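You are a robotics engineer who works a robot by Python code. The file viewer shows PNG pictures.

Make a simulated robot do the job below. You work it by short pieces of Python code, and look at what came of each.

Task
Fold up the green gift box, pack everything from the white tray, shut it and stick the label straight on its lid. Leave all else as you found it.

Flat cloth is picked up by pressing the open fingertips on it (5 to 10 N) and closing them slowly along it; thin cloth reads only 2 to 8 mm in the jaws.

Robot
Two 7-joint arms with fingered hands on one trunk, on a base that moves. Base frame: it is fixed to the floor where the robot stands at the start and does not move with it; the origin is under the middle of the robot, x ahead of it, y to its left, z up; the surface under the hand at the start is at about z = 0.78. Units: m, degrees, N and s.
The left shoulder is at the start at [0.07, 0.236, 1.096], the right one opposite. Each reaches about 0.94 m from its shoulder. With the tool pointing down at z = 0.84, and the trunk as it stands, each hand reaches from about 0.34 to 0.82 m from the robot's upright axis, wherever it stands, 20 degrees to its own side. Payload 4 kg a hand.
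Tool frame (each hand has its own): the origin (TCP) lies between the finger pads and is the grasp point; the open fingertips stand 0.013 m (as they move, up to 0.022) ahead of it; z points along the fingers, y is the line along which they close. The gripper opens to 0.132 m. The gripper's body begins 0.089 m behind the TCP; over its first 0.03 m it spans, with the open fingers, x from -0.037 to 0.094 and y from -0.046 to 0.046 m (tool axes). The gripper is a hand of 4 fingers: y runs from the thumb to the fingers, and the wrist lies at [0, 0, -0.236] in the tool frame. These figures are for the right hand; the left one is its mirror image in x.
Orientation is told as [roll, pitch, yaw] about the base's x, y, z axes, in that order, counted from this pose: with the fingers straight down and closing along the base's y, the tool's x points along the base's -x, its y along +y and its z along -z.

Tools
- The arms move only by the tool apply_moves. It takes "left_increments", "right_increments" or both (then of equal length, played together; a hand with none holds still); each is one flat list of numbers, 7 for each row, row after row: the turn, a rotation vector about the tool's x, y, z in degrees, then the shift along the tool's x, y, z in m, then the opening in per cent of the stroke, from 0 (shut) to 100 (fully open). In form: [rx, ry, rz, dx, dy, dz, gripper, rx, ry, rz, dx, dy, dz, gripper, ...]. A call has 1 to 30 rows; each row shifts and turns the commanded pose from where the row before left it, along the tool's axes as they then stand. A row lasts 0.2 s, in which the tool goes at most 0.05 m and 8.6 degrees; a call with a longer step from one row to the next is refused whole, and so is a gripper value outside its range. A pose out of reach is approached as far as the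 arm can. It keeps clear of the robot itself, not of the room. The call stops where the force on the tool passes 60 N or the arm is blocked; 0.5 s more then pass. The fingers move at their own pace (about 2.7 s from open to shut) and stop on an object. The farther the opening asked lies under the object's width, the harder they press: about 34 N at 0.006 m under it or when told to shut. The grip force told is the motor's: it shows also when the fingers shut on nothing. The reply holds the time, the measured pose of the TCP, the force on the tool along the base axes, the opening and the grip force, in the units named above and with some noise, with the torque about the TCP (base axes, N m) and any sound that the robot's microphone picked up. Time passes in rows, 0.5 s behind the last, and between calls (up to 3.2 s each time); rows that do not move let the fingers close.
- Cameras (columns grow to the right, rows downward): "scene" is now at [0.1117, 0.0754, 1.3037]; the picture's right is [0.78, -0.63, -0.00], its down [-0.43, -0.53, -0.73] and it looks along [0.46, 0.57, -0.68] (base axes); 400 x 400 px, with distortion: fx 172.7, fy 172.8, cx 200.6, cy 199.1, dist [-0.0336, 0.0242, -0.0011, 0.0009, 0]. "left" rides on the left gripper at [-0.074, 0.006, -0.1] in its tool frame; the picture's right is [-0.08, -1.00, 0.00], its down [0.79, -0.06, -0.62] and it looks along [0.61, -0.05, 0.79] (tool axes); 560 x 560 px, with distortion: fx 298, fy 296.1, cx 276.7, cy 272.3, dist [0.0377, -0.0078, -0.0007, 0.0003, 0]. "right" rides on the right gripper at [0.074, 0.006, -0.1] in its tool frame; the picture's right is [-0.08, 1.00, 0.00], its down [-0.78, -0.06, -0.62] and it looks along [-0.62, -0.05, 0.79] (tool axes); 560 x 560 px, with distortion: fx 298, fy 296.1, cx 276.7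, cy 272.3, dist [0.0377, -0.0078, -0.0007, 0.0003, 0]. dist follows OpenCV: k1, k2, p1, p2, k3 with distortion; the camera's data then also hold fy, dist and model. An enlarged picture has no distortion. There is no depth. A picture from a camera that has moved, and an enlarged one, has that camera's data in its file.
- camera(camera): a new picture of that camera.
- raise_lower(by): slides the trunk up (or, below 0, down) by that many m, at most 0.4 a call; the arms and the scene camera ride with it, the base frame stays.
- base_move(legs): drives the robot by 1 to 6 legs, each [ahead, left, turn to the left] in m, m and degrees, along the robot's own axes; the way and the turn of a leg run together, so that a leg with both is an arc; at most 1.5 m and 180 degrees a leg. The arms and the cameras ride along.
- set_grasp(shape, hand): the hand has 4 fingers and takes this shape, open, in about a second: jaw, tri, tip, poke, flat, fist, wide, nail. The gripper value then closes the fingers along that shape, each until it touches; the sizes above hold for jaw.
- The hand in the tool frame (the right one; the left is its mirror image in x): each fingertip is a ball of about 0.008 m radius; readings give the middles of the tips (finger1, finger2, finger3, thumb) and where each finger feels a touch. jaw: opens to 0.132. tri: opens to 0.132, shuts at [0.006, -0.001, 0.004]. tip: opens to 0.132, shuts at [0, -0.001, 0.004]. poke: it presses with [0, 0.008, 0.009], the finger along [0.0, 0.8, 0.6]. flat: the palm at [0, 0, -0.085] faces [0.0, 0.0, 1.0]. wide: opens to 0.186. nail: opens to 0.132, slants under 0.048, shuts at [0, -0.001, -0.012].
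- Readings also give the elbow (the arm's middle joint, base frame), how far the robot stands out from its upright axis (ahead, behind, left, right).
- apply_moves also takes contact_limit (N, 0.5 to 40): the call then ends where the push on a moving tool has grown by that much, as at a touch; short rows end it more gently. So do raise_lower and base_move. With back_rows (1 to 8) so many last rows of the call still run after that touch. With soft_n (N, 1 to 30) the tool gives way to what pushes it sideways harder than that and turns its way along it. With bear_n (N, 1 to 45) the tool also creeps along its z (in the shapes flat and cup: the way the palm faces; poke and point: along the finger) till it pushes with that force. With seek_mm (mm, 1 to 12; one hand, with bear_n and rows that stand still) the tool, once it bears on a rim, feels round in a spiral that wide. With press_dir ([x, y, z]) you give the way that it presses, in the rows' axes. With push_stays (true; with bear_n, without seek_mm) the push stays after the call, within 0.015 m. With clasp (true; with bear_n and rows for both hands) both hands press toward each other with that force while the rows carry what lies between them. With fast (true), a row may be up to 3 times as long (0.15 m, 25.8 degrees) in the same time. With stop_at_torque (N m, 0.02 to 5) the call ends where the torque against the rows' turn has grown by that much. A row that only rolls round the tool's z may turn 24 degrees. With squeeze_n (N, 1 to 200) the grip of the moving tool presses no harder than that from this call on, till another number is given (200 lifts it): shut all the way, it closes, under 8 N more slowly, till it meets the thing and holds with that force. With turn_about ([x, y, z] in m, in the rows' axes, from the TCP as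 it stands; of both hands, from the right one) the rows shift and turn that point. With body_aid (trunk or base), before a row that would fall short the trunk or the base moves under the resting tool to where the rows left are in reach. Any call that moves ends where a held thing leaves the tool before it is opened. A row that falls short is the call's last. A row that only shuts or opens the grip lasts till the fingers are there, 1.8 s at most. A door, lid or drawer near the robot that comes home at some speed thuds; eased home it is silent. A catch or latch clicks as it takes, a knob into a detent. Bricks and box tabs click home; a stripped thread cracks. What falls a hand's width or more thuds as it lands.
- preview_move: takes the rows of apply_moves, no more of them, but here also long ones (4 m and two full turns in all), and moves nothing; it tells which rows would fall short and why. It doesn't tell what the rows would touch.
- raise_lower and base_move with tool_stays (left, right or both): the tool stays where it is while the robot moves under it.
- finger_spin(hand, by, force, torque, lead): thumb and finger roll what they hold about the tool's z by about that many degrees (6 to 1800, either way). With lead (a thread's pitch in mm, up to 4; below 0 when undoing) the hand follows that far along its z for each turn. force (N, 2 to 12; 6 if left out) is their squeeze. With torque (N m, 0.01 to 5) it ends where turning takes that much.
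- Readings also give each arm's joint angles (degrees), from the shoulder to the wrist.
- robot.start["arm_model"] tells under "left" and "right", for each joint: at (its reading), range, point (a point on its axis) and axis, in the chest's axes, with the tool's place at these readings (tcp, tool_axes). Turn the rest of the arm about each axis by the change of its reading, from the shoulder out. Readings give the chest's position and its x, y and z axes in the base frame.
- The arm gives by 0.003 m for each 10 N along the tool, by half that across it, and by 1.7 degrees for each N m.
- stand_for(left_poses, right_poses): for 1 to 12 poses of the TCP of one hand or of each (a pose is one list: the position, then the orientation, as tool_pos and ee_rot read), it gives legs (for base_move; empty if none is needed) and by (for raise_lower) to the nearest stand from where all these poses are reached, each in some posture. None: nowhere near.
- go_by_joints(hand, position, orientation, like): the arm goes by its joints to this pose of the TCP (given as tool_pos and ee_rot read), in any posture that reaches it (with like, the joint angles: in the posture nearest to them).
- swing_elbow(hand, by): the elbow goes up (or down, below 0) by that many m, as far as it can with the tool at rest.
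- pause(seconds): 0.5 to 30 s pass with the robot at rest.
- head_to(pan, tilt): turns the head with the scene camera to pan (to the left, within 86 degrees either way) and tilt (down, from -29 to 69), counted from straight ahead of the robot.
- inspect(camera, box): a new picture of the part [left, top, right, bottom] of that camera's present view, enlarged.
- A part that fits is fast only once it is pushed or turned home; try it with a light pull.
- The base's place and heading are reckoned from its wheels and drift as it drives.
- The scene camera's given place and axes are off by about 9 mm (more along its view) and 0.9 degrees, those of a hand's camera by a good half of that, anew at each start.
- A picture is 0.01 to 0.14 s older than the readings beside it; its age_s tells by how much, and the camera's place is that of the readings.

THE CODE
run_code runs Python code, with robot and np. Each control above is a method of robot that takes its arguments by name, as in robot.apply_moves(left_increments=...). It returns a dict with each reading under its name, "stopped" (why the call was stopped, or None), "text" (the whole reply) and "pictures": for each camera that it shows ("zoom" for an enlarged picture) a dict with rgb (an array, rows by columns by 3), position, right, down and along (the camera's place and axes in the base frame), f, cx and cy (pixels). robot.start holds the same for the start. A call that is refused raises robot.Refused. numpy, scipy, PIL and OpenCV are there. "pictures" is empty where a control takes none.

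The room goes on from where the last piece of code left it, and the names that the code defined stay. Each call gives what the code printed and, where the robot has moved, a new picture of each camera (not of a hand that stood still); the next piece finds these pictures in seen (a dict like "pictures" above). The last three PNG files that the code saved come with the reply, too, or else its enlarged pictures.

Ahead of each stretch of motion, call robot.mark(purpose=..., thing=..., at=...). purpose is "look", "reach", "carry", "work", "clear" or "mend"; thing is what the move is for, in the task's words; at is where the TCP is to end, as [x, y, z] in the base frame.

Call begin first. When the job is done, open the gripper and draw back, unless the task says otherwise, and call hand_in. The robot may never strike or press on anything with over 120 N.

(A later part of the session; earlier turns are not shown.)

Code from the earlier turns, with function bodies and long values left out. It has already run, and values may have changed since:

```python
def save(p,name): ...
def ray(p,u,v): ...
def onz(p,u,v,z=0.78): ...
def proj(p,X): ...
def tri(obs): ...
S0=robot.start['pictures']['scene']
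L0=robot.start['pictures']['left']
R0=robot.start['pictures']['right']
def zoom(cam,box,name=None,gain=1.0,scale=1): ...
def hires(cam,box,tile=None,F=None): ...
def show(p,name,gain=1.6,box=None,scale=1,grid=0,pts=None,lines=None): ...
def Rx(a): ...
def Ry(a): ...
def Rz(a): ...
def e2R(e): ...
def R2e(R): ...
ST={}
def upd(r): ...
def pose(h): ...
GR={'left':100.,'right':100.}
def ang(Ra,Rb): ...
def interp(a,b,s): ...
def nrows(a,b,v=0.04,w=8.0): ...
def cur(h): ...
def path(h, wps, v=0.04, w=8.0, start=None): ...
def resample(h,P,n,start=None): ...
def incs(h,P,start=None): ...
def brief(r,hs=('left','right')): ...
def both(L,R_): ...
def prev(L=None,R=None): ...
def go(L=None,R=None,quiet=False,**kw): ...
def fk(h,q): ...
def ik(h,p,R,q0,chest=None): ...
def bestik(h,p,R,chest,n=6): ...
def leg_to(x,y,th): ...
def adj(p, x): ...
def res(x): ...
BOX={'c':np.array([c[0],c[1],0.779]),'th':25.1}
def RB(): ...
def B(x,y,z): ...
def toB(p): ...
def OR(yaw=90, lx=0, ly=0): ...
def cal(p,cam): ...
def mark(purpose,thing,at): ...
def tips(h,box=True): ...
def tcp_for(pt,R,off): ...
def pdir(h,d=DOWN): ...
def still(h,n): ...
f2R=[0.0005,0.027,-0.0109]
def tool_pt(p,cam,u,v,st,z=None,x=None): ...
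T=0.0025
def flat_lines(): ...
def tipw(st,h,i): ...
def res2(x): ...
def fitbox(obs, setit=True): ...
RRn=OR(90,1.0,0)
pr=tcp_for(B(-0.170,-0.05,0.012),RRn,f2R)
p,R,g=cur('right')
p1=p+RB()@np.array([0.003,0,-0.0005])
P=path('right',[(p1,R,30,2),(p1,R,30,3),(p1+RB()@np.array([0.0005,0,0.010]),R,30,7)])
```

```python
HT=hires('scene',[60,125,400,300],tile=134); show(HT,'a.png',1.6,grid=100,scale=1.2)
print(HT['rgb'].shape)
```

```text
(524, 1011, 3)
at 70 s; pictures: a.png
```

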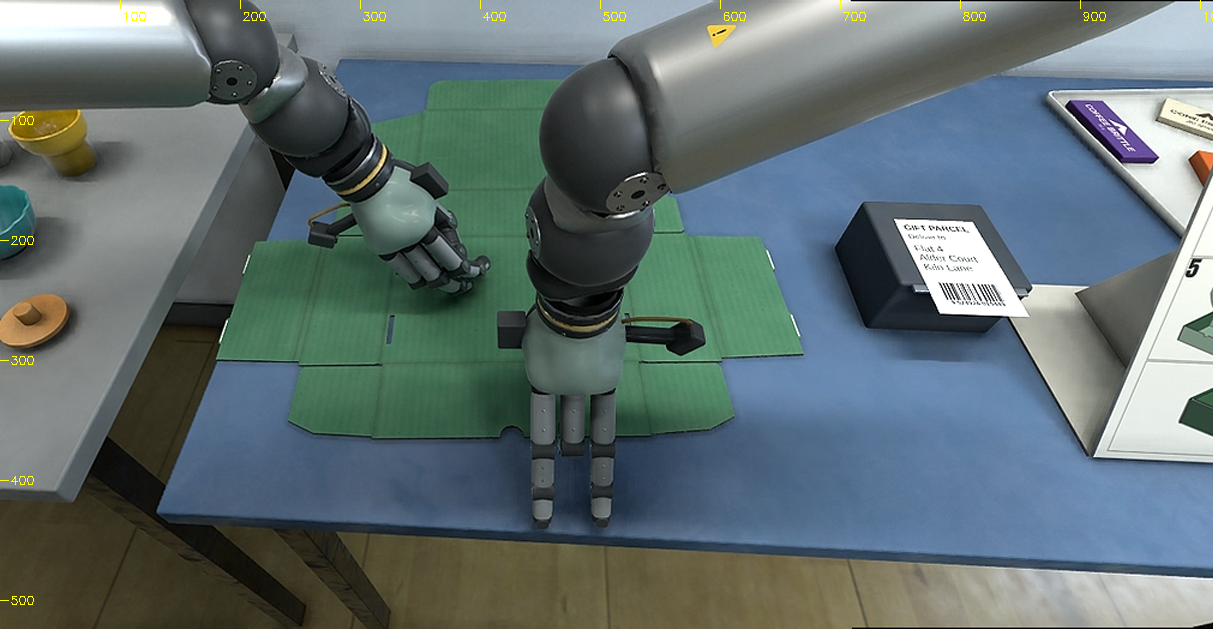

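```python
q=cal(HT,'scene'); k=1.2
E={n:onz(q,u/k,v/k,0.78) for n,(u,v) in dict(FL=(157,512),F2=(1200,567),BL=(341,60),B2=(1100,77),dFL=(868,328),dFR=(986,333),dBL=(836,248),card=(1092,457),cardB=(1018,286),trayBL=(1048,95)).items()}
yt=E['FL']-E['F2']; yt/=np.linalg.norm(yt); xt=np.array([yt[1],-yt[0],0]); TH=np.degrees(np.arctan2(xt[1],xt[0])); print('table heading',TH)
TO=E['FL'].copy()
def toT(p): return Rz(TH).T@(np.array(p)-TO)
def TT(x,y,z): return TO+Rz(TH)@np.array([x,y,z])
for n,v in E.items(): print(n,np.round(toT(v)*1000))
print('box',toT(BOX['c'])*1000,BOX['th']-TH,'robot',toT(ST['robot x, y, heading'][:2]+[0.78]))
# grey table corner from three views
g,e=tri([(q,75/k,489/k),(cal(L0,'left'),222,238),(cal(S0,'scene'),104,192)]); print(toT(g),e)
g2,e=tri([(q,75/k,489/k),(cal(L0,'left'),222,238)]); print(toT(g2),e)
print(toT(onz(q,252/k,122/k,g[2])),toT(onz(q,25/k,322/k,g[2])))
print(toT(onz(cal(L0,'left'),275,207,0.78)))
```

```text
table heading 23.1098527902758
FL [0. 0. 0.]
F2 [   0. -823.    0.]
BL [674.  -0.   0.]
B2 [  678. -1122.     0.]
dFL [ 213. -640.    0.]
dFR [ 212. -756.    0.]
dBL [ 320. -640.    0.]
card [  86. -789.    0.]
cardB [ 275. -816.    0.]
trayBL [  628. -1024.     0.]
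box [ 235.7415 -277.4249    0.    ] 2.757930437655183 robot [-0.2934 -0.3046  0.    ]
[0.0045 0.0576 0.0312] [0.0028215696487661128, 0.0017786738228586171, 0.0011048909120905147]
[0.0047 0.0575 0.0305] [0.002285676876939241, 0.0022856768769392148]
[0.4757 0.0639 0.0312] [0.1587 0.1832 0.0312]
[ 0.0048 -0.0021  0.    ]
at 70 s; pictures: none, as the robot has not moved
```

```python
ch=(np.array(ST['chest position']),np.array(ST['chest axes']).T)
for yaw,lx,ly,X in ((90,30,0,-0.17),(90,25,0,-0.17),(90,30,15,-0.17),(70,30,10,-0.17)):
    print(yaw,lx,ly,bestik('right',B(X,-0.07,-0.005),OR(yaw,lx,ly),ch,2))
print(bestik('left',B(0,0.055,0.005),OR(180,0,0),ch,2),bestik('left',B(0,0.055,0.005),OR(180,20,0),ch,2))
PL=path('left',[(pose('left')[0]+[0,0,0.015],None,0,1),(B(-0.002,0.055,0.035),OR(179,0,0),50,11)])
PR=path('right',[(B(-0.15,-0.06,0.035),OR(90,8,0),30,3),(B(-0.185,-0.075,0.035),OR(90,28,0),35,6)])
prev(PL,PR)
Zj=hires('right',[0,170,560,540],tile=280); show(Zj,'a.png',3,grid=100); STj=dict(ST)
```

```text
90 30 0 (array([ 109,   -1, -116,  144,  -84,  -27,   57]), np.float64(1.0))
90 25 0 (array([ 120,   -1, -122,  143,  -65,  -22,   48]), np.float64(0.0))
90 30 15 (array([  90,   25, -102,  144,  -84,  -38,   25]), np.float64(23.6))
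70 30 10 (array([ 100,   14, -110,  144,  -84,  -34,   60]), np.float64(17.7))
(array([ 110,   14, -119,   94,  -64,   18,   79]), np.float64(0.0)) (array([ 108,   18, -115,  111,  -66,  -11,   91]), np.float64(0.0))
right hand would fall short: row 11, 12, 13 (row 11: joint 4, 5 at its end (1 is at the shoulder); short by 0.006 m and 2.0 degrees; the last pose is in reach with the trunk moved by 0.1 m; with body_aid the robot looks for a place from which the rows are in reach)
left fingertips at the last pose, as now bent (base frame): [[0.432, 0.636, 0.81], [0.463, 0.624, 0.798], [0.477, 0.648, 0.804], [0.459, 0.632, 0.808]]
right fingertips at the last pose, as now bent (base frame): [[0.276, 0.378, 0.777], [0.325, 0.427, 0.812], [0.254, 0.418, 0.777], [0.37, 0.449, 0.84]]
at 74 s; pictures: scene, a.png
```

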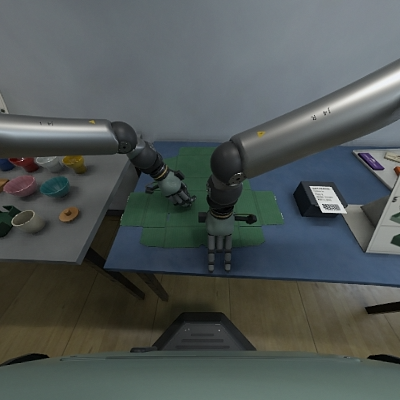

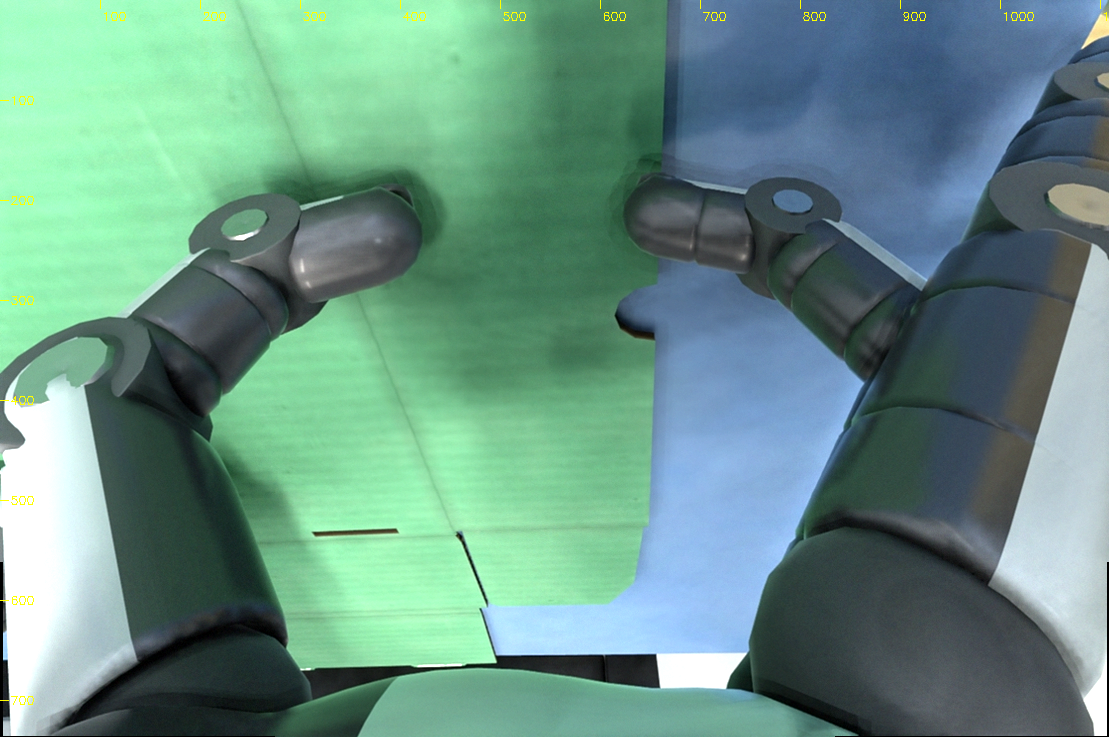

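```python
mark('reach','green gift box',pose('left')[0]+[0,0,0.08])
r=upd(robot.raise_lower(by=0.08)); brief(r)
PL=path('left',[(B(-0.002,0.055,0.06),OR(150,0,-10),35,7),(B(-0.002,0.055,0.024),OR(179,0,0),48,5)])
PR=path('right',[(B(-0.175,-0.075,0.04),OR(90,25,0),36,12)])
prev(PL,PR)
```

```text
t 76.3 stopped: None
  left [0.4802 0.6383 0.8699]  box[18.6 48.3 89.9] rot [0.1, 30.4, 115.3] F [0.8, 0.1, 0.0] w 0.0 g 34.1 q [ 106   35 -120  100  -39   21  -19]
  right [0.3919 0.4871 0.868 ]  box[-126.8  -49.2   88. ] rot [-0.1, 0.2, 115.7] F [0.1, 0.4, 0.5] w 0.0382 g 0.2 q [ 117   14 -119  122  -59   12   14]
every row is in reach
left fingertips at the last pose, as now bent (base frame): [[0.437, 0.626, 0.802], [0.463, 0.625, 0.797], [0.479, 0.645, 0.802], [0.459, 0.635, 0.804]]
right fingertips at the last pose, as now bent (base frame): [[0.283, 0.379, 0.788], [0.333, 0.429, 0.819], [0.261, 0.419, 0.788], [0.379, 0.451, 0.844]]
at 77 s; pictures: scene, right, left
```

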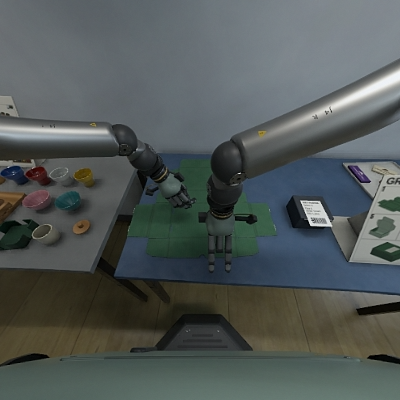

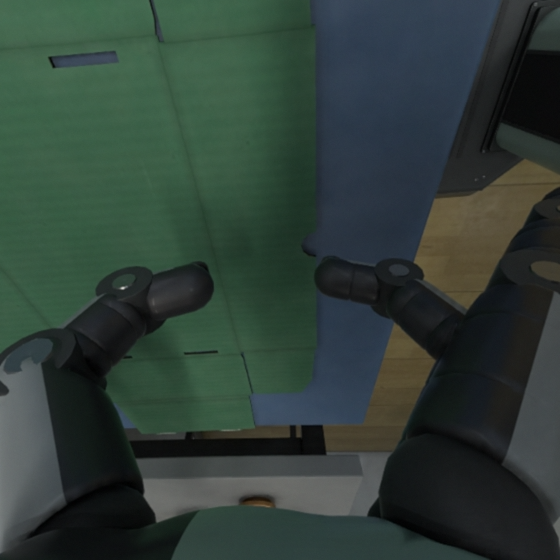

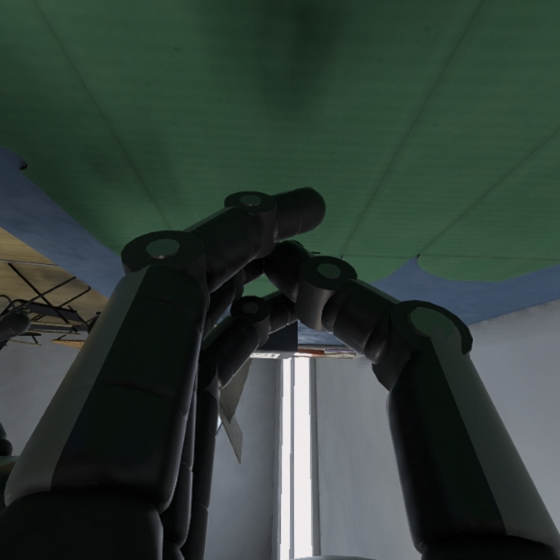

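```python
Zk=hires('left',[0,150,560,560],tile=280); STk=dict(ST)
mark('reach','green gift box',B(-0.002,0.055,0.016))
r=go(PL,PR)
print(tips('left')*1000)
r=go(L=still('left',4),bear_n=9,push_stays=True)
print(tips('left')*1000,tips('right')*1000)
print(ST['left_fingertips'],ST['right_fingertips'])
```

```text
t 84.2 stopped: None
  left [0.458  0.6337 0.8038]  box[-3.4 53.8 23.8] rot [-0.3, 0.4, -155.1] F [-0.1, -0.1, -0.2] w 0.051 g 0.0 q [  98   15 -113   92  -69    7   75]
  right [0.3609 0.4407 0.821 ]  box[-174.9  -77.4   41. ] rot [-25.2, 0.0, 115.9] F [0.2, 0.2, -0.3] w 0.048 g 0.0 q [ 113   -3 -126  142  -68  -29   51]
  | left joints allow a turn about the tool's z of: [260.0, -100.0]
  | right joints allow a turn about the tool's z of: [120.0, -220.0]
[[-27.5975  19.5797  18.553 ]
 [ -3.976   19.9897  17.0221]
 [ 20.2003  18.579   17.5858]
 [ -2.9365  88.6674  19.981 ]]
t 85.3 stopped: None
  left [0.4589 0.6353 0.7978]  box[-1.8 54.9 17.8] rot [0.2, 0.4, -155.2] F [-0.9, -0.2, 8.4] w 0.0617 g 0.0 q [  98   15 -113   91  -68    6   75]
  | left_mean force: [0.05, -0.02, 3.19]
  | left_still pressing with: 9
  | left_touch: [[-0.0248, 0.0396, 0.0145], [-0.0018, 0.04, 0.0138], [0.0207, 0.0398, 0.0145], [-0.0032, -0.0461, 0.0137]]
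  | right_mean force: [-0.02, -0.25, -0.37]
  | left joints allow a turn about the tool's z of: [260.0, -100.0]
[[-25.6204  16.7131  12.1736]
 [ -2.3394  15.8826  13.3377]
 [ 20.0611  15.7655  13.593 ]
 [ -0.7584  95.5696  13.9601]] [[-272.5858  -99.9502    8.6861]
 [-209.5112  -76.5147   37.3783]
 [-274.5546  -53.4513    7.8825]
 [-152.2357  -76.3825   66.209 ]]
[[-0.0231, 0.0386, 0.0056], [0.0002, 0.039, 0.0046], [0.0226, 0.0387, 0.0045], [0.0003, -0.0407, 0.0037]] [[0.0235, 0.1005, -0.0118], [0.0001, 0.0312, -0.0109], [-0.023, 0.1026, -0.0119], [0.0, -0.0329, -0.0126]]
at 85 s; pictures: scene, right, left, 138_zoom.png, 139_zoom.png, 140_zoom.png
```

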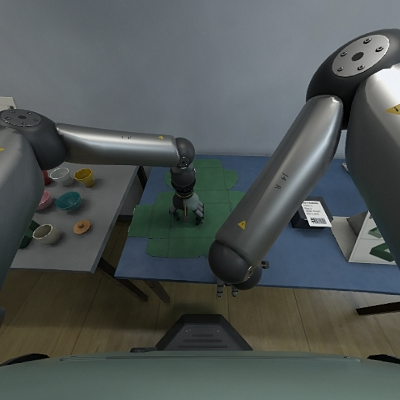

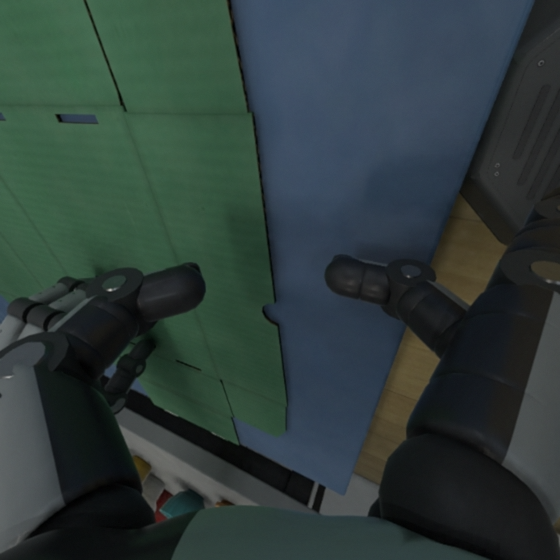

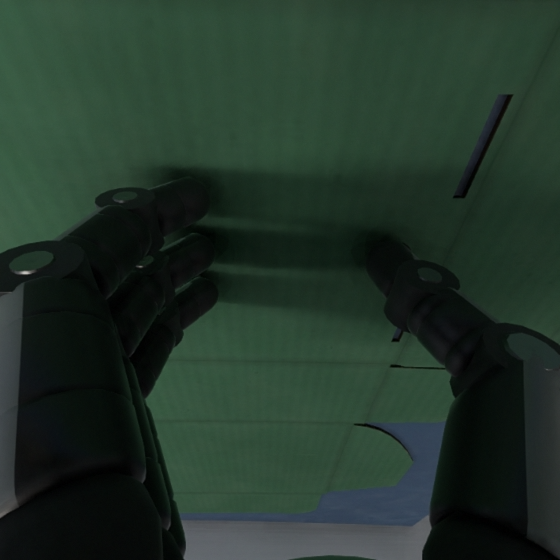

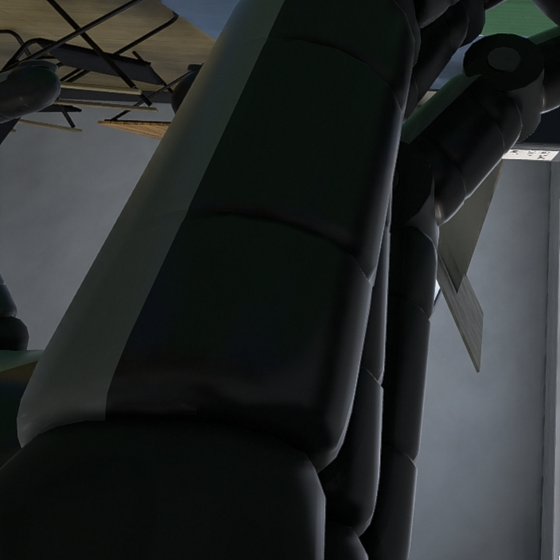

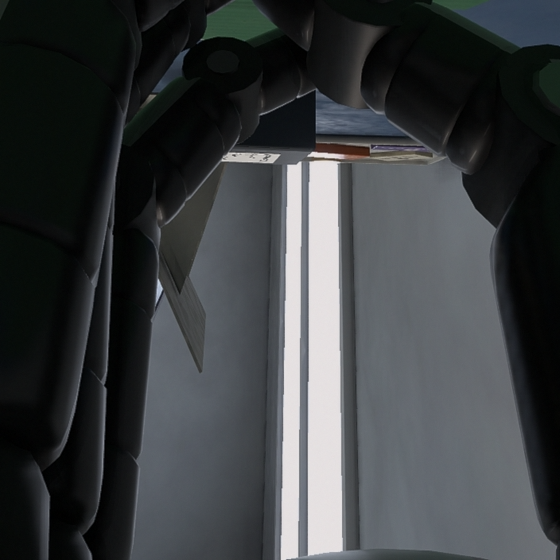

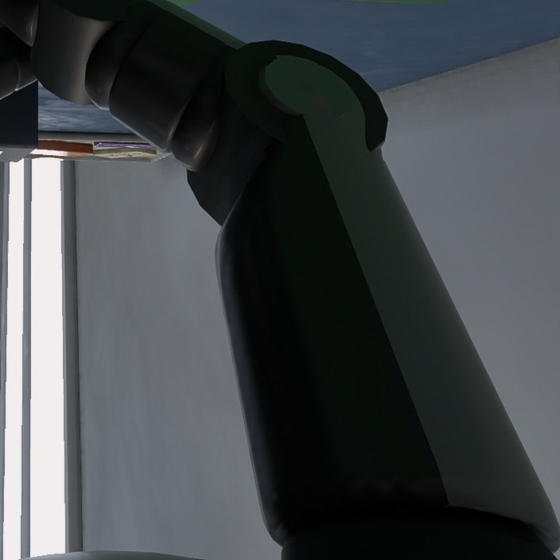

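```python
def rob(): return np.array(ST['robot x, y, heading'])
r0=rob(); relc=Rz(-r0[2])@(BOX['c']-np.r_[r0[:2],0]); relth=BOX['th']-r0[2]; print(relc,relth)
cT=TT(0.003,-0.28,0); thT=TH-relth
standT=cT-Rz(thT)@relc
lg=leg_to(standT[0],standT[1],thT); print(lg)
mark('carry','green gift box',cT+Rz(TH)@np.array([0,0.055,0.018]))
r=upd(robot.base_move(legs=[[x*0.2 for x in lg]])); brief(r); print(rob())
def ride():
    r1=rob(); BOX['c']=np.r_[r1[:2],0]+Rz(r1[2])@relc; BOX['th']=r1[2]+relth
ride()
pl_=robot.camera(camera='left')['pictures']['left']; show(cal(pl_,'left'),'a.png',2.5,lines=flat_lines()[:3],scale=1.3)
```

```text
[0.5298 0.0023 0.78  ] 0.06778322793098113
[-0.23287452208902384, 0.028255532977209997, -2.757930437655183]
t 86.8 stopped: None
  left [0.4201 0.6142 0.7966]  box[-46.   52.8  16.6] rot [0.3, 0.3, -155.8] F [1.1, -0.5, 10.7] w 0.0642 g 0.1 q [  98   15 -113   91  -68    6   75]
  right [0.3176 0.4224 0.8194]  box[-221.9  -75.    39.4] rot [-25.1, 0.1, 115.3] F [-0.6, 0.3, 0.2] w 0.0482 g 0.1 q [ 113   -3 -126  142  -68  -29   51]
  | left_touch: [[-0.0253, 0.0413, 0.0141], [-0.0011, 0.0407, 0.0137], -, [-0.0038, -0.0464, 0.0138]]
[-0.0386  0.3332 25.6   ]
at 87 s; pictures: scene, right, left, a.png
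```

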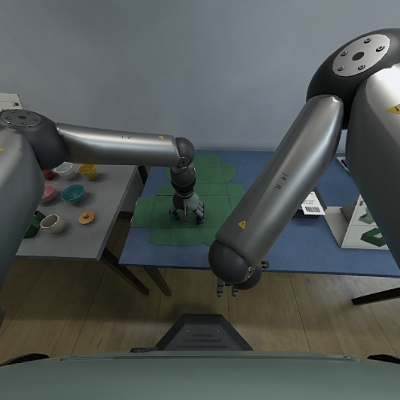

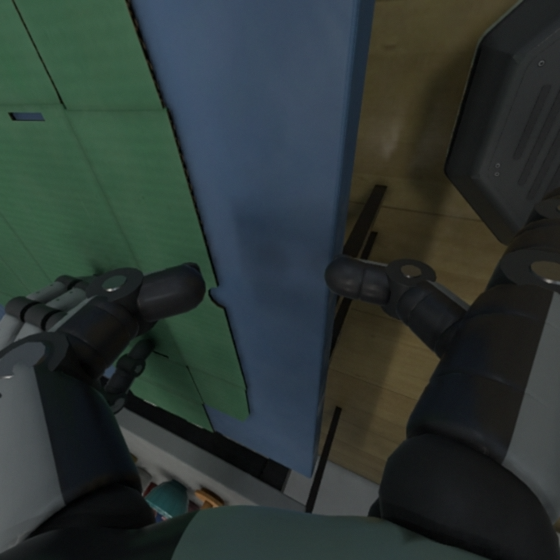

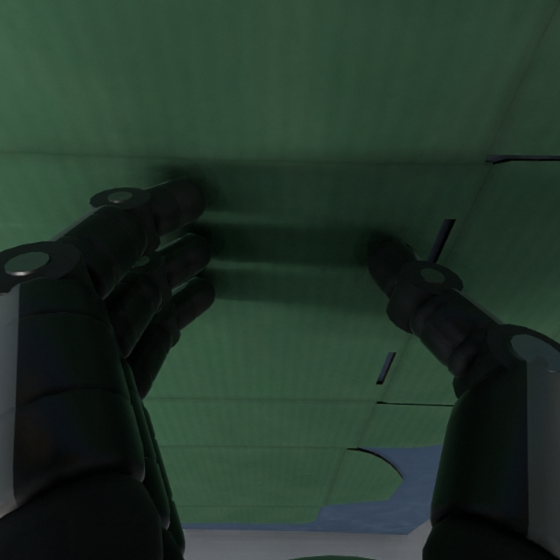

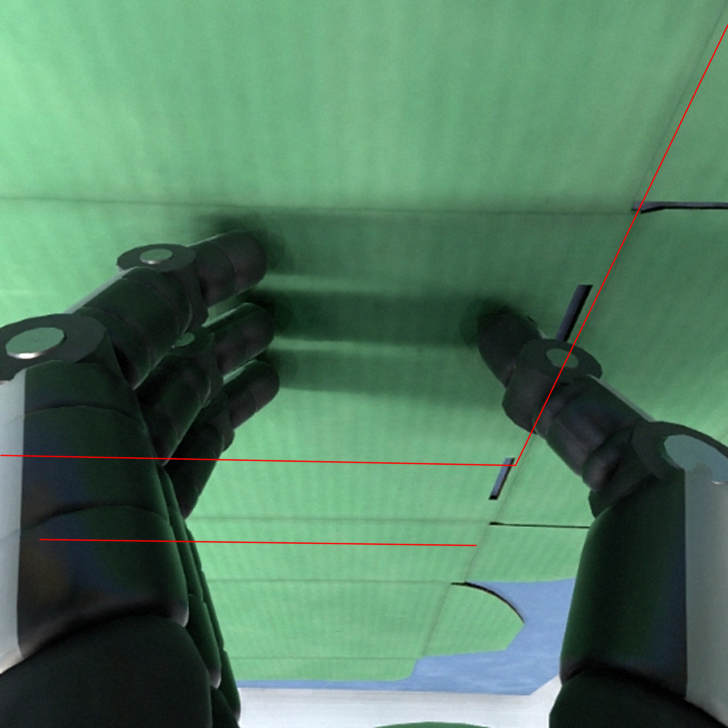

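```python
BOX['c']=np.array([0.4845,0.5867,0.78]); BOX['th']=25.87
st0={k:robot.start[k] for k in robot.start if k!='pictures'}
def jt(p,cam,st,pts):
    sg=1 if cam=='right' else -1
    for n,(u,v,x) in pts.items(): print(n,np.round(tool_pt(p,cam,u,v,st,x=sg*x)*1000,1),end='; ')
    print()
jt(R0,'right',st0,dict(fDIP=(486,199,.0325),fPIP=(514,263,.0335),tDIP=(62,280,.0105),tPIP=(50,345,.012)))
jt(pl_,'left',ST,dict(fDIP=(120,197,.0325),fPIP=(27,263,.0335),tDIP=(433,275,.0105),tPIP=(533,348,.012)))
jt(Zj,'right',STj,dict(fDIP=(792,201,.0095),tDIP=(245,224,.0105),tPIP=(62,368,.012),f1PIP=(1092,203,.0335)))
print(ST['left_fingertips'])
ps=robot.camera(camera='scene')['pictures']['scene']
fitbox([(pl_,'left',(487,160),(-.0836,.124,T)),(pl_,'left',(378,402),(.0836,.124,T)),(pl_,'left',(348,448),(.160,.116,T)),(seen['right'],'right',(63,107),(-.0836,-.124,T)),(seen['right'],'right',(168,110),(-.160,-.1235,T))])
print(toT(BOX['c']))
```

```text
fDIP [ 32.5  64.1 -23.7]; fPIP [ 33.5  52.9 -54.3]; tDIP [ 10.5 -71.5 -20.9]; tPIP [ 12.  -56.6 -51.2]; 
fDIP [-32.5  48.4 -17.1]; fPIP [-33.5  51.8 -50.2]; tDIP [-10.5 -49.6 -17.1]; tPIP [-12.  -61.2 -47.9]; 
fDIP [  9.5  45.5 -23.1]; tDIP [ 10.5 -47.5 -22.2]; tPIP [ 12.  -59.4 -52.4]; f1PIP [ 33.5  59.8 -55.5]; 
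[[-0.0228, 0.0398, 0.0049], [-0.0005, 0.0392, 0.0042], [0.0233, 0.0399, 0.0051], [-0.0001, -0.0417, 0.0042]]

box [ 0.4863  0.5879 26.9004] moved [2.1643 0.2411 0.    ] res mm [-1.8  0.3 -0.4 -0.7  0.7 -0.6  1.2  1.6 -0.3 -0.7]
[ 0.2379 -0.2771  0.    ]
at 87 s; pictures: none, as the robot has not moved
```

```python
Rh=OR(180,0,0)
mark('mend','green gift box',B(-0.002,0.04,0.016))
PL=path('left',[(B(-0.04,0.05,0.028),Rh,65,2),(B(-0.008,0.04,0.028),Rh,90,3),(B(-0.002,0.04,0.022),Rh,94,2)])
PR=path('right',[(B(-0.18,-0.08,0.04),OR(90,25,0),36,7)])
r=go(PL,PR)
r=go(L=still('left',4),bear_n=8,push_stays=True)
print(tips('left')*1000,ST['left_fingertips'])
r0=rob(); relc=Rz(-r0[2])@(BOX['c']-np.r_[r0[:2],0]); relth=BOX['th']-r0[2]; print(relc,relth)
thT=TH-relth; standT=cT-Rz(thT)@relc
lg=leg_to(standT[0],standT[1],thT); print(lg)
mark('carry','green gift box',cT+Rz(TH)@np.array([0,0.04,0.016]))
r=upd(robot.base_move(legs=[[x*0.15 for x in lg]])); brief(r); print(rob())
ride()
pl_=robot.camera(camera='left')['pictures']['left']; show(cal(pl_,'left'),'a.png',2.5,lines=flat_lines()[:3],scale=1.3)
```

```text
t 88.7 stopped: None
  left [0.4669 0.6229 0.801 ]  box[-1.5 40.  21. ] rot [0.0, 0.0, -153.0] F [0.1, -0.5, -0.5] w 0.0988 g 0.1 q [  97   10 -113   78  -70   11   70]
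  right [0.3609 0.4355 0.821 ]  box[-180.8  -79.1   41. ] rot [-24.9, 0.1, 116.7] F [-0.3, 0.0, 0.3] w 0.0482 g 0.1 q [ 113    6 -128  137  -63  -28   33]
  | left joints allow a turn about the tool's z of: [260.0, -110.0]
  | right joints allow a turn about the tool's z of: [140.0, -210.0]
t 90.2 stopped: None
  left [0.4677 0.6247 0.7944]  box[ 0.  41.3 14.4] rot [0.4, 0.2, -152.9] F [-1.4, -0.1, 10.3] w 0.124 g 0.1 q [  96   10 -114   77  -69   11   70]
  | left_mean force: [-0.7, 0.46, 4.46]
  | left_still pressing with: 8
  | left_touch: [[-0.0237, 0.0739, 0.0119], [0.0005, 0.0698, 0.0116], [0.0213, 0.0735, 0.0126], [-0.0018, -0.0763, 0.0105]]
  | right_mean force: [-0.02, 0.06, 0.07]
  | left joints allow a turn about the tool's z of: [260.0, -110.0]
[[-22.798  -28.5275   9.6061]
 [  0.901  -28.6422  10.0902]
 [ 23.7014 -29.1599  10.574 ]
 [ -0.7966 113.4612  10.794 ]] [[-0.0231, 0.0697, 0.0052], [0.0006, 0.0699, 0.0048], [0.0234, 0.0705, 0.0044], [-0.0006, -0.0722, 0.0031]]
[0.5837 0.0028 0.78  ] 1.300387091294521
[-0.23512821527574698, 0.03813684835556012, -3.790534301018724]
t 91.7 stopped: None
  left [0.4368 0.6084 0.7948]  box[-34.9  40.7  14.8] rot [0.2, 0.2, -153.5] F [-1.4, 0.5, 9.3] w 0.1237 g 0.1 q [  96   10 -114   77  -69   11   70]
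  right [0.3295 0.4224 0.8197]  box[-214.7  -76.6   39.7] rot [-24.9, 0.1, 116.0] F [1.4, 0.3, 0.3] w 0.0482 g 0.0 q [ 113    6 -128  137  -63  -29   33]
  | left_touch: [[-0.0242, 0.0739, 0.0121], [0.0004, 0.0708, 0.0123], [0.023, 0.0737, 0.0124], [-0.0007, -0.0773, 0.0112]]
[-0.0681  0.3273 24.9   ]
at 92 s; pictures: scene, right, left, a.png
```

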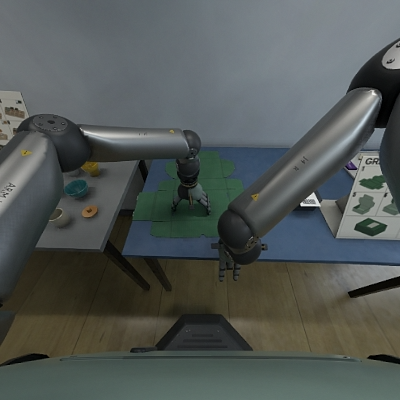

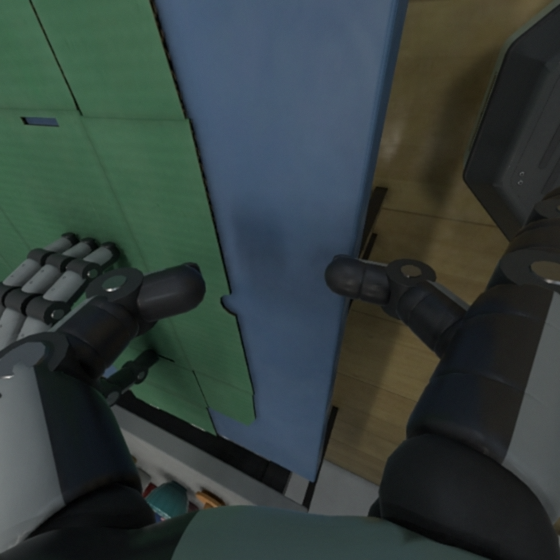

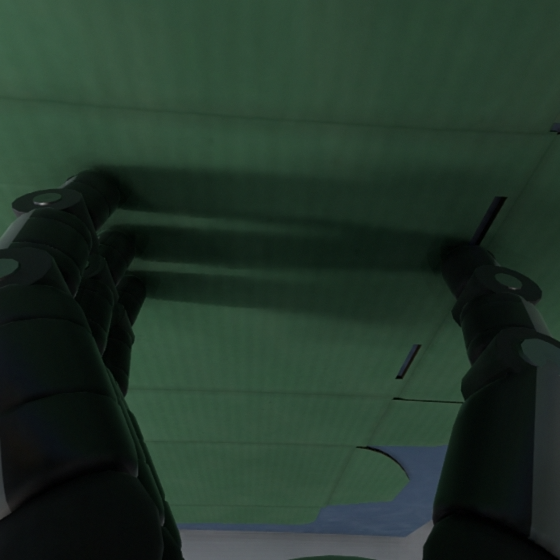

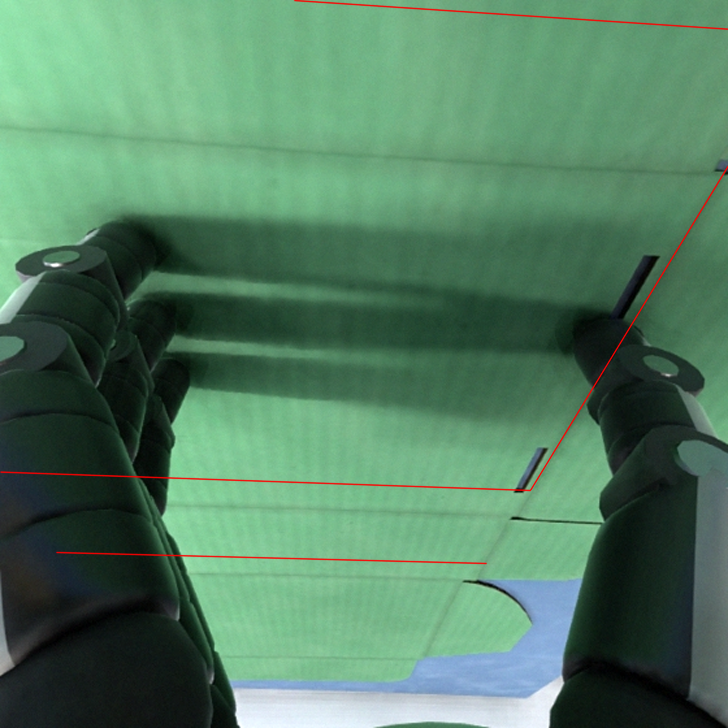

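```python
jt(pl_,'left',ST,dict(fDIP=(47,200,.0325),tDIP=(509,279,.0105)))
fitbox([(pl_,'left',(550,132),(-.0836,.124,T)),(pl_,'left',(394,398),(.0836,.124,T)),(pl_,'left',(356,446),(.160,.116,T)),(seen['right'],'right',(80,115),(-.0836,-.124,T)),(seen['right'],'right',(190,119),(-.160,-.1235,T))])
print(toT(BOX['c']))
Rh=OR(180,0,0)
mark('mend','green gift box',B(-0.002,0.0,0.0))
r=go(L=path('left',[(B(-0.02,0.025,0.028),Rh,100,2),(B(-0.002,0.005,0.022),Rh,100,2)]))
r=upd(robot.set_grasp(shape='wide',hand='left')); GR['left']=100
print(ST['left_fingertips'],ST['left_width']); print(tips('left')*1000)
```

```text
fDIP [-32.5  65.7 -18.9]; tDIP [-10.5 -76.  -15.3]; 

box [ 0.485   0.5873 26.8352] moved [27.4545 -0.5431  0.    ] res mm [-1.1  0.4 -0.   0.3  1.4  0.4  1.3 -0.3  0.8 -0.5]
[ 0.2364 -0.2771  0.    ]
t 93.0 stopped: None
  left [0.4827 0.5914 0.8018]  box[-0.2  4.7 21.8] rot [-0.1, 0.2, -153.6] F [0.0, 0.8, 1.0] w 0.1318 g 0.0 q [  96    0 -115   62  -70   16   65]
  | left joints allow a turn about the tool's z of: [260.0, -110.0]
[[-0.0223, 0.1022, -0.0113], [0.0002, 0.1022, -0.0122], [0.0224, 0.1017, -0.0122], [-0.0002, -0.1, -0.0149]] 0.1848
[[-23.334  -97.3899  33.0221]
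 [ -0.8379 -97.5608  34.0006]
 [ 21.3651 -97.2294  34.0781]
 [  0.2884 104.6365  36.6992]]
at 94 s; pictures: scene, left
```

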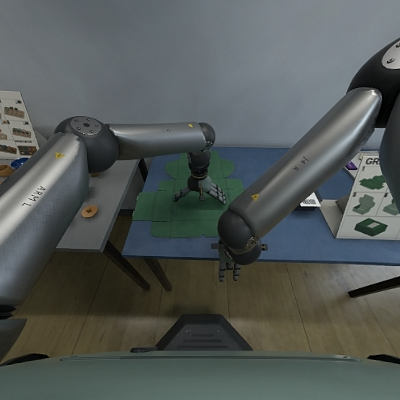

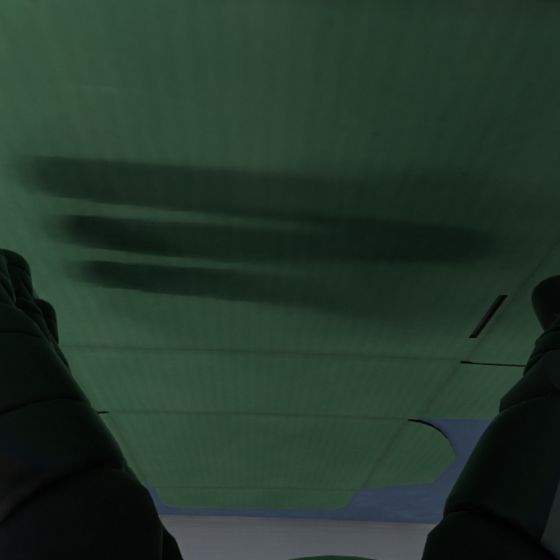

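```python
mark('reach','green gift box',B(0,0,-0.002))
P=path('left',[(B(-0.002,0.002,0.002),Rh,100,2)])
r=go(L=P+[P[-1]]*4,bear_n=6)
print(tips('left')*1000)
p,R,g=cur('left'); Rd=Rz(TH-BOX['th'])
tgt=p+Rz(TH)@np.array([-0.06,-0.003,0])
mark('carry','green gift box',tgt)
P=path('left',[(tgt,Rd@R,100,6)])
r=go(L=P,bear_n=6,push_stays=True)
BOX['c']=np.r_[(tgt+Rd@(BOX['c']-p))[:2],0.78]; BOX['th']=TH
pl_=robot.camera(camera='left')['pictures']['left']; show(cal(pl_,'left'),'a.png',2.5,lines=flat_lines()[:3],scale=1.3)
```

```text
t 95.5 stopped: None
  left [0.4816 0.5867 0.7763]  box[-3.3  1.  -3.7] rot [0.7, -0.3, -152.9] F [-1.1, -0.9, 5.0] w 0.185 g 0.1 q [  93    0 -115   59  -68   15   64]
  | left_mean force: [-0.68, -0.3, 3.79]
  | left_touch: [[-0.0225, 0.1019, -0.006], [0.0004, 0.0999, -0.0061], [0.0229, 0.1036, -0.0058], [-0.0003, -0.1038, -0.0088]]
  | right_mean force: [-0.03, 0.09, 0.12]
  | left joints allow a turn about the tool's z of: [260.0, -120.0]
[[ -25.2212 -102.1968   11.4786]
 [  -2.2359 -100.4053   10.1375]
 [  20.1724 -101.2919   10.8324]
 [  -3.977   105.1248   11.8308]]
t 97.2 stopped: None
  left [0.4296 0.5621 0.7756]  box[-60.8   2.6  -4.4] rot [0.8, -0.3, -156.2] F [3.6, 1.1, 6.8] w 0.1855 g 0.1 q [  93    6 -112   78  -69    8   72]
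  | left_still pressing with: 6
  | left_touch: [[-0.0234, 0.1014, -0.0058], [0.0002, 0.1018, -0.0066], [0.0231, 0.1028, -0.0061], [-0.0003, -0.1016, -0.0075]]
  | left joints allow a turn about the tool's z of: [260.0, -100.0]
at 97 s; pictures: scene, left, a.png
```

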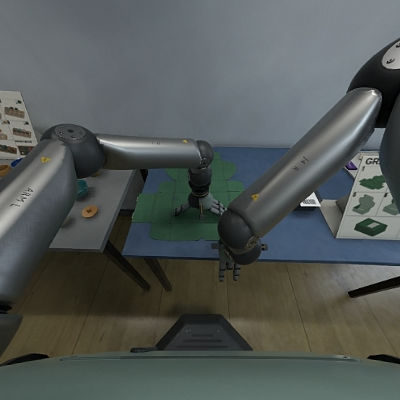

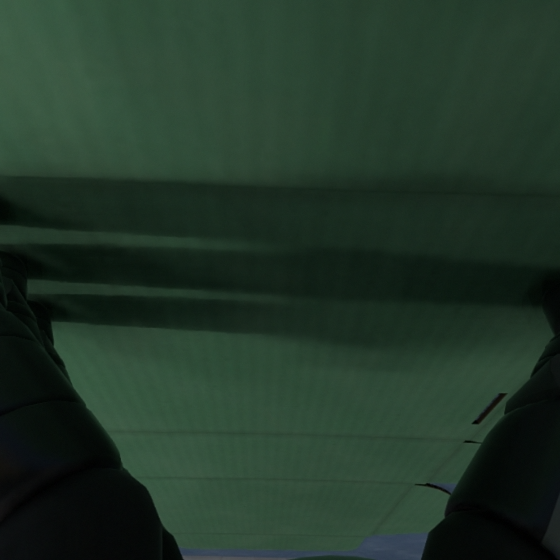

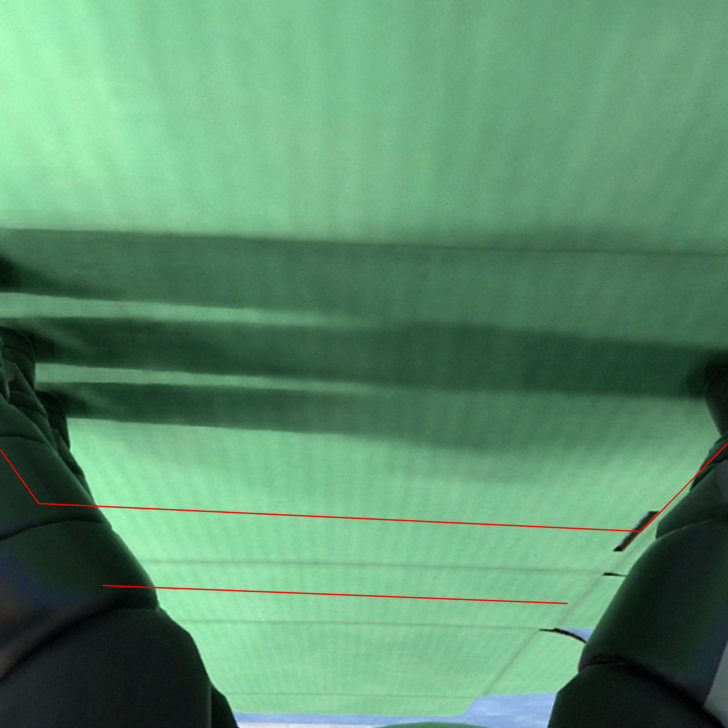

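```python
BOX['c']=np.array([0.485,0.5873,0.78]); BOX['th']=26.8
HS=hires('scene',[125,140,260,250],tile=67); show(cal(HS,'scene'),'a.png',1.8,grid=100,lines=flat_lines(),scale=1.3)
pr_=robot.camera(camera='right')['pictures']['right']; show(cal(pr_,'right'),'b.png',2,grid=100,scale=1.3,lines=flat_lines()[:2])
```

```text
at 97 s; pictures: a.png, b.png
```

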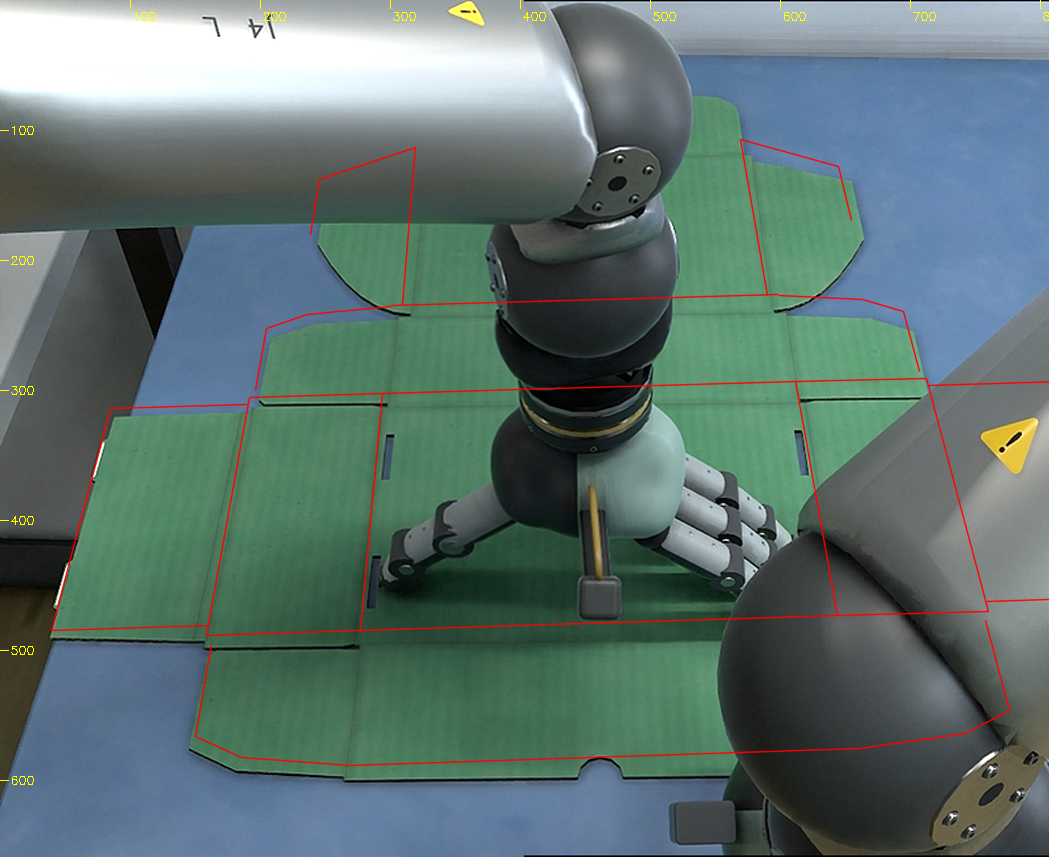

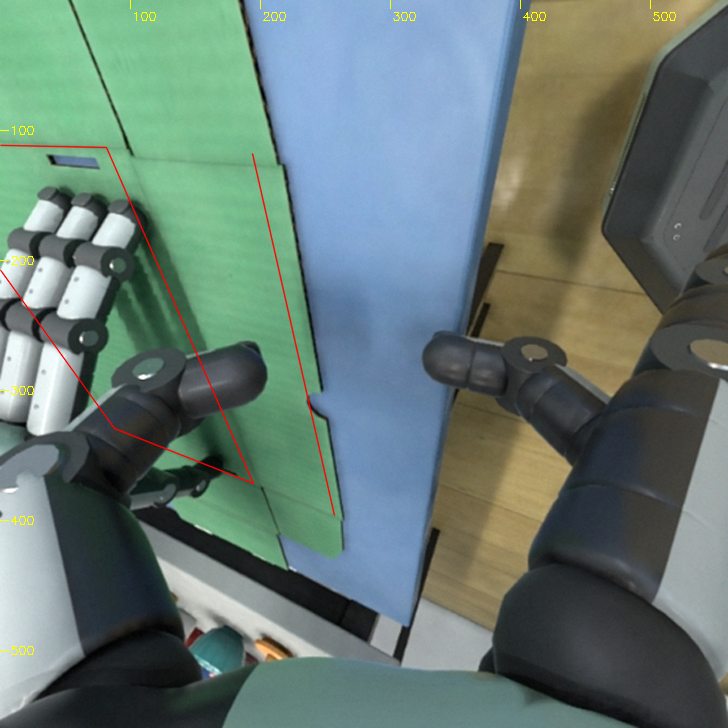

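```python
k=1.3
fitbox([(HS,'scene',(357/k,643/k),(-.0836,.124,T)),(HS,'scene',(801/k,399/k),(.0836,-.124,T)),(HS,'scene',(387/k,403/k),(.0836,.124,T)),(HS,'scene',(49/k,638/k),(-.077,.285,T)),(HS,'scene',(578/k,777/k),(-.160,.0113,T)),(HS,'scene',(775/k,311/k),(.160,-.116,T)),(pr_,'right',(132/k,155/k),(-.0836,-.124,T)),(pr_,'right',(284/k,165/k),(-.160,-.1235,T))])
print(toT(BOX['c']),BOX['th']-TH)
print(toT(onz(cal(pr_,'right'),406/k,624/k,0.78)),toT(onz(cal(pr_,'right'),505/k,5/k,0.78)),toT(onz(cal(HS,'scene'),0,795/k,0.78)))
RLk=OR(180,0,-4); RRk=OR(90,-8,0)
thL=[-0.0002,-0.1,-0.0149]; thR=[0,-0.0329,-0.0126]
hl=tcp_for(B(0.096,0.24,0.0095),RLk,thL); hr=tcp_for(B(0.096,-0.24,0.010),RRk,thR)
print(toB(hl),toB(hr))
PL=path('left',[(pose('left')[0]+[0,0,0.015],None,100,1),(hl+[0,0,0.03],RLk,100,7),(hl+[0,0,0.004],RLk,100,3)])
PR=path('right',[(hr+[0,0,0.035],RRk,36,8),(hr+[0,0,0.004],RRk,36,3)])
print(len(PL),len(PR)); prev(PL,PR)
```

```text
box [ 0.4747  0.5816 25.5037] moved [-11.8239  -0.4568   0.    ] res mm [ 0.6  0.4 -0.4  0.5 -0.5  0.9  0.8 -0.9 -1.  -0.2 -0.5  0.1 -0.3 -0.5  0.1 -0. ]
[ 0.2247 -0.2783  0.    ] 2.393822705349944
[ 0.0027 -0.0057  0.    ] [ 0.0031 -0.4474  0.    ] [0.0481 0.0028 0.    ]
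[0.0962 0.1392 0.0016] [ 0.0617 -0.24    0.0021]
11 11
every row is in reach
left fingertips at the last pose, as now bent (base frame): [[0.522, 0.648, 0.803], [0.543, 0.657, 0.805], [0.565, 0.666, 0.805], [0.457, 0.841, 0.797]]
right fingertips at the last pose, as now bent (base frame): [[0.555, 0.329, 0.812], [0.606, 0.38, 0.802], [0.533, 0.37, 0.813], [0.665, 0.408, 0.794]]
at 97 s; pictures: scene
```

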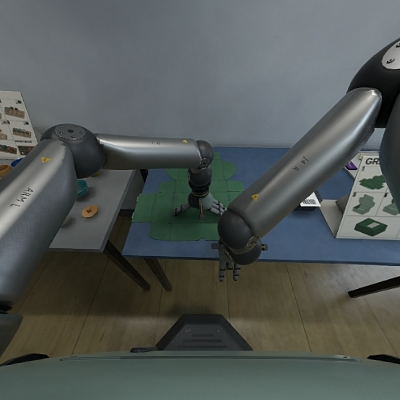

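```python
TO=TO+Rz(TH)@np.array([0.003,0,0])
mark('reach','green gift box',hr)
PR=path('right',[(B(-0.14,-0.11,0.05),OR(90,17,0),36,2),(hr+[0,0,0.03],RRk,36,6),(hr+[0,0,0.004],RRk,36,3)])
r=go(PL,PR)
r=go(still('left',4),still('right',4),bear_n=2.5)
print(tips('left')*1000,tips('right')*1000)
r0=rob(); Rr=Rz(r0[2]); relc=np.array([0.555,(Rr.T@(BOX['c']-np.r_[r0[:2],0]))[1],0.78]); relth=0
cN=np.r_[r0[:2],0]+Rr@relc
def thumb_goal(h,off,y):
    p,R,g=cur(h); t=tips(h,False)[3]; w=cN+Rr@np.array([0.077+off,y,0]); w[2]=t[2]
    return p+(w-t)
gl=thumb_goal('left',0.006,0.24); gr=thumb_goal('right',0.005,-0.24)
mark('carry','green gift box',gr)
r=go(path('left',[(gl,None,None,6)]),path('right',[(gr,None,None,6)]),bear_n=2.5,push_stays=True)
ride()
HS=hires('scene',[110,150,290,260],tile=100); show(cal(HS,'scene'),'a.png',1.8,grid=100,lines=flat_lines(),scale=1.4)
```

```text
t 100.6 stopped: None
  left [0.5008 0.7491 0.7863]  box[ 95.7 140.    6.3] rot [3.2, 0.0, -154.9] F [-0.2, 0.0, -0.4] w 0.1861 g 0.2 q [  92    6 -122   41  -67   27   41]
  right [0.6341 0.3921 0.7878]  box[  62.3 -239.7    7.8] rot [8.0, 0.0, 115.5] F [0.5, 0.1, 0.1] w 0.0482 g 0.1 q [  94    8 -136   40  -68   41  -56]
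  | left joints allow a turn about the tool's z of: [230.0, -170.0]
  | right joints allow a turn about the tool's z of: [250.0, -120.0]
t 101.6 stopped: None
  left [0.5007 0.7491 0.7824]  box[ 95.6 140.    2.4] rot [3.2, -0.1, -154.9] F [-0.4, -0.1, 0.0] w 0.1861 g 0.1 q [  92    6 -122   41  -67   27   41]
  right [0.6332 0.3929 0.783 ]  box[  61.9 -238.5    3. ] rot [8.0, 0.0, 115.5] F [0.6, -0.8, 0.6] w 0.0482 g 0.1 q [  94    8 -136   40  -68   40  -56]
  | left_mean force: [0.03, 0.2, -0.13]
  | right_mean force: [0.04, 0.1, 0.16]
  | left joints allow a turn about the tool's z of: [230.0, -170.0]
  | right joints allow a turn about the tool's z of: [250.0, -120.0]
[[ 72.1617  38.1583  21.3632]
 [ 95.3611  37.9949  21.3227]
 [117.6688  39.2796  20.2016]
 [ 96.3954 243.4011  13.9457]] [[ -36.0142 -262.037    28.6721]
 [  32.4876 -238.6414   18.1361]
 [ -38.0769 -215.5369   29.0634]
 [  96.2004 -238.5455   10.8986]]
t 103.3 stopped: None
  left [0.4499 0.7205 0.7796]  box[ 37.5 136.1  -0.4] rot [3.0, 0.0, -155.0] F [0.1, -0.4, 1.3] w 0.1859 g 0.0 q [  93   18 -114   66  -67   14   51]
  right [0.5788 0.3622 0.7818]  box[  -0.5 -242.8    1.8] rot [7.9, 0.0, 115.4] F [0.6, 0.6, 1.1] w 0.0482 g 0.2 q [  98   23 -125   69  -68   24  -45]
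  | left_still pressing with: 2.5
  | left_touch: [-, -, -, [-0.0021, -0.1038, -0.0088]]
  | right_still pressing with: 2.5
  | right_touch: [-, -, -, [0.0001, -0.0344, -0.003]]
  | left joints allow a turn about the tool's z of: [240.0, -130.0]
  | right joints allow a turn about the tool's z of: [220.0, -140.0]
at 103 s; pictures: scene, right, left, a.png
```

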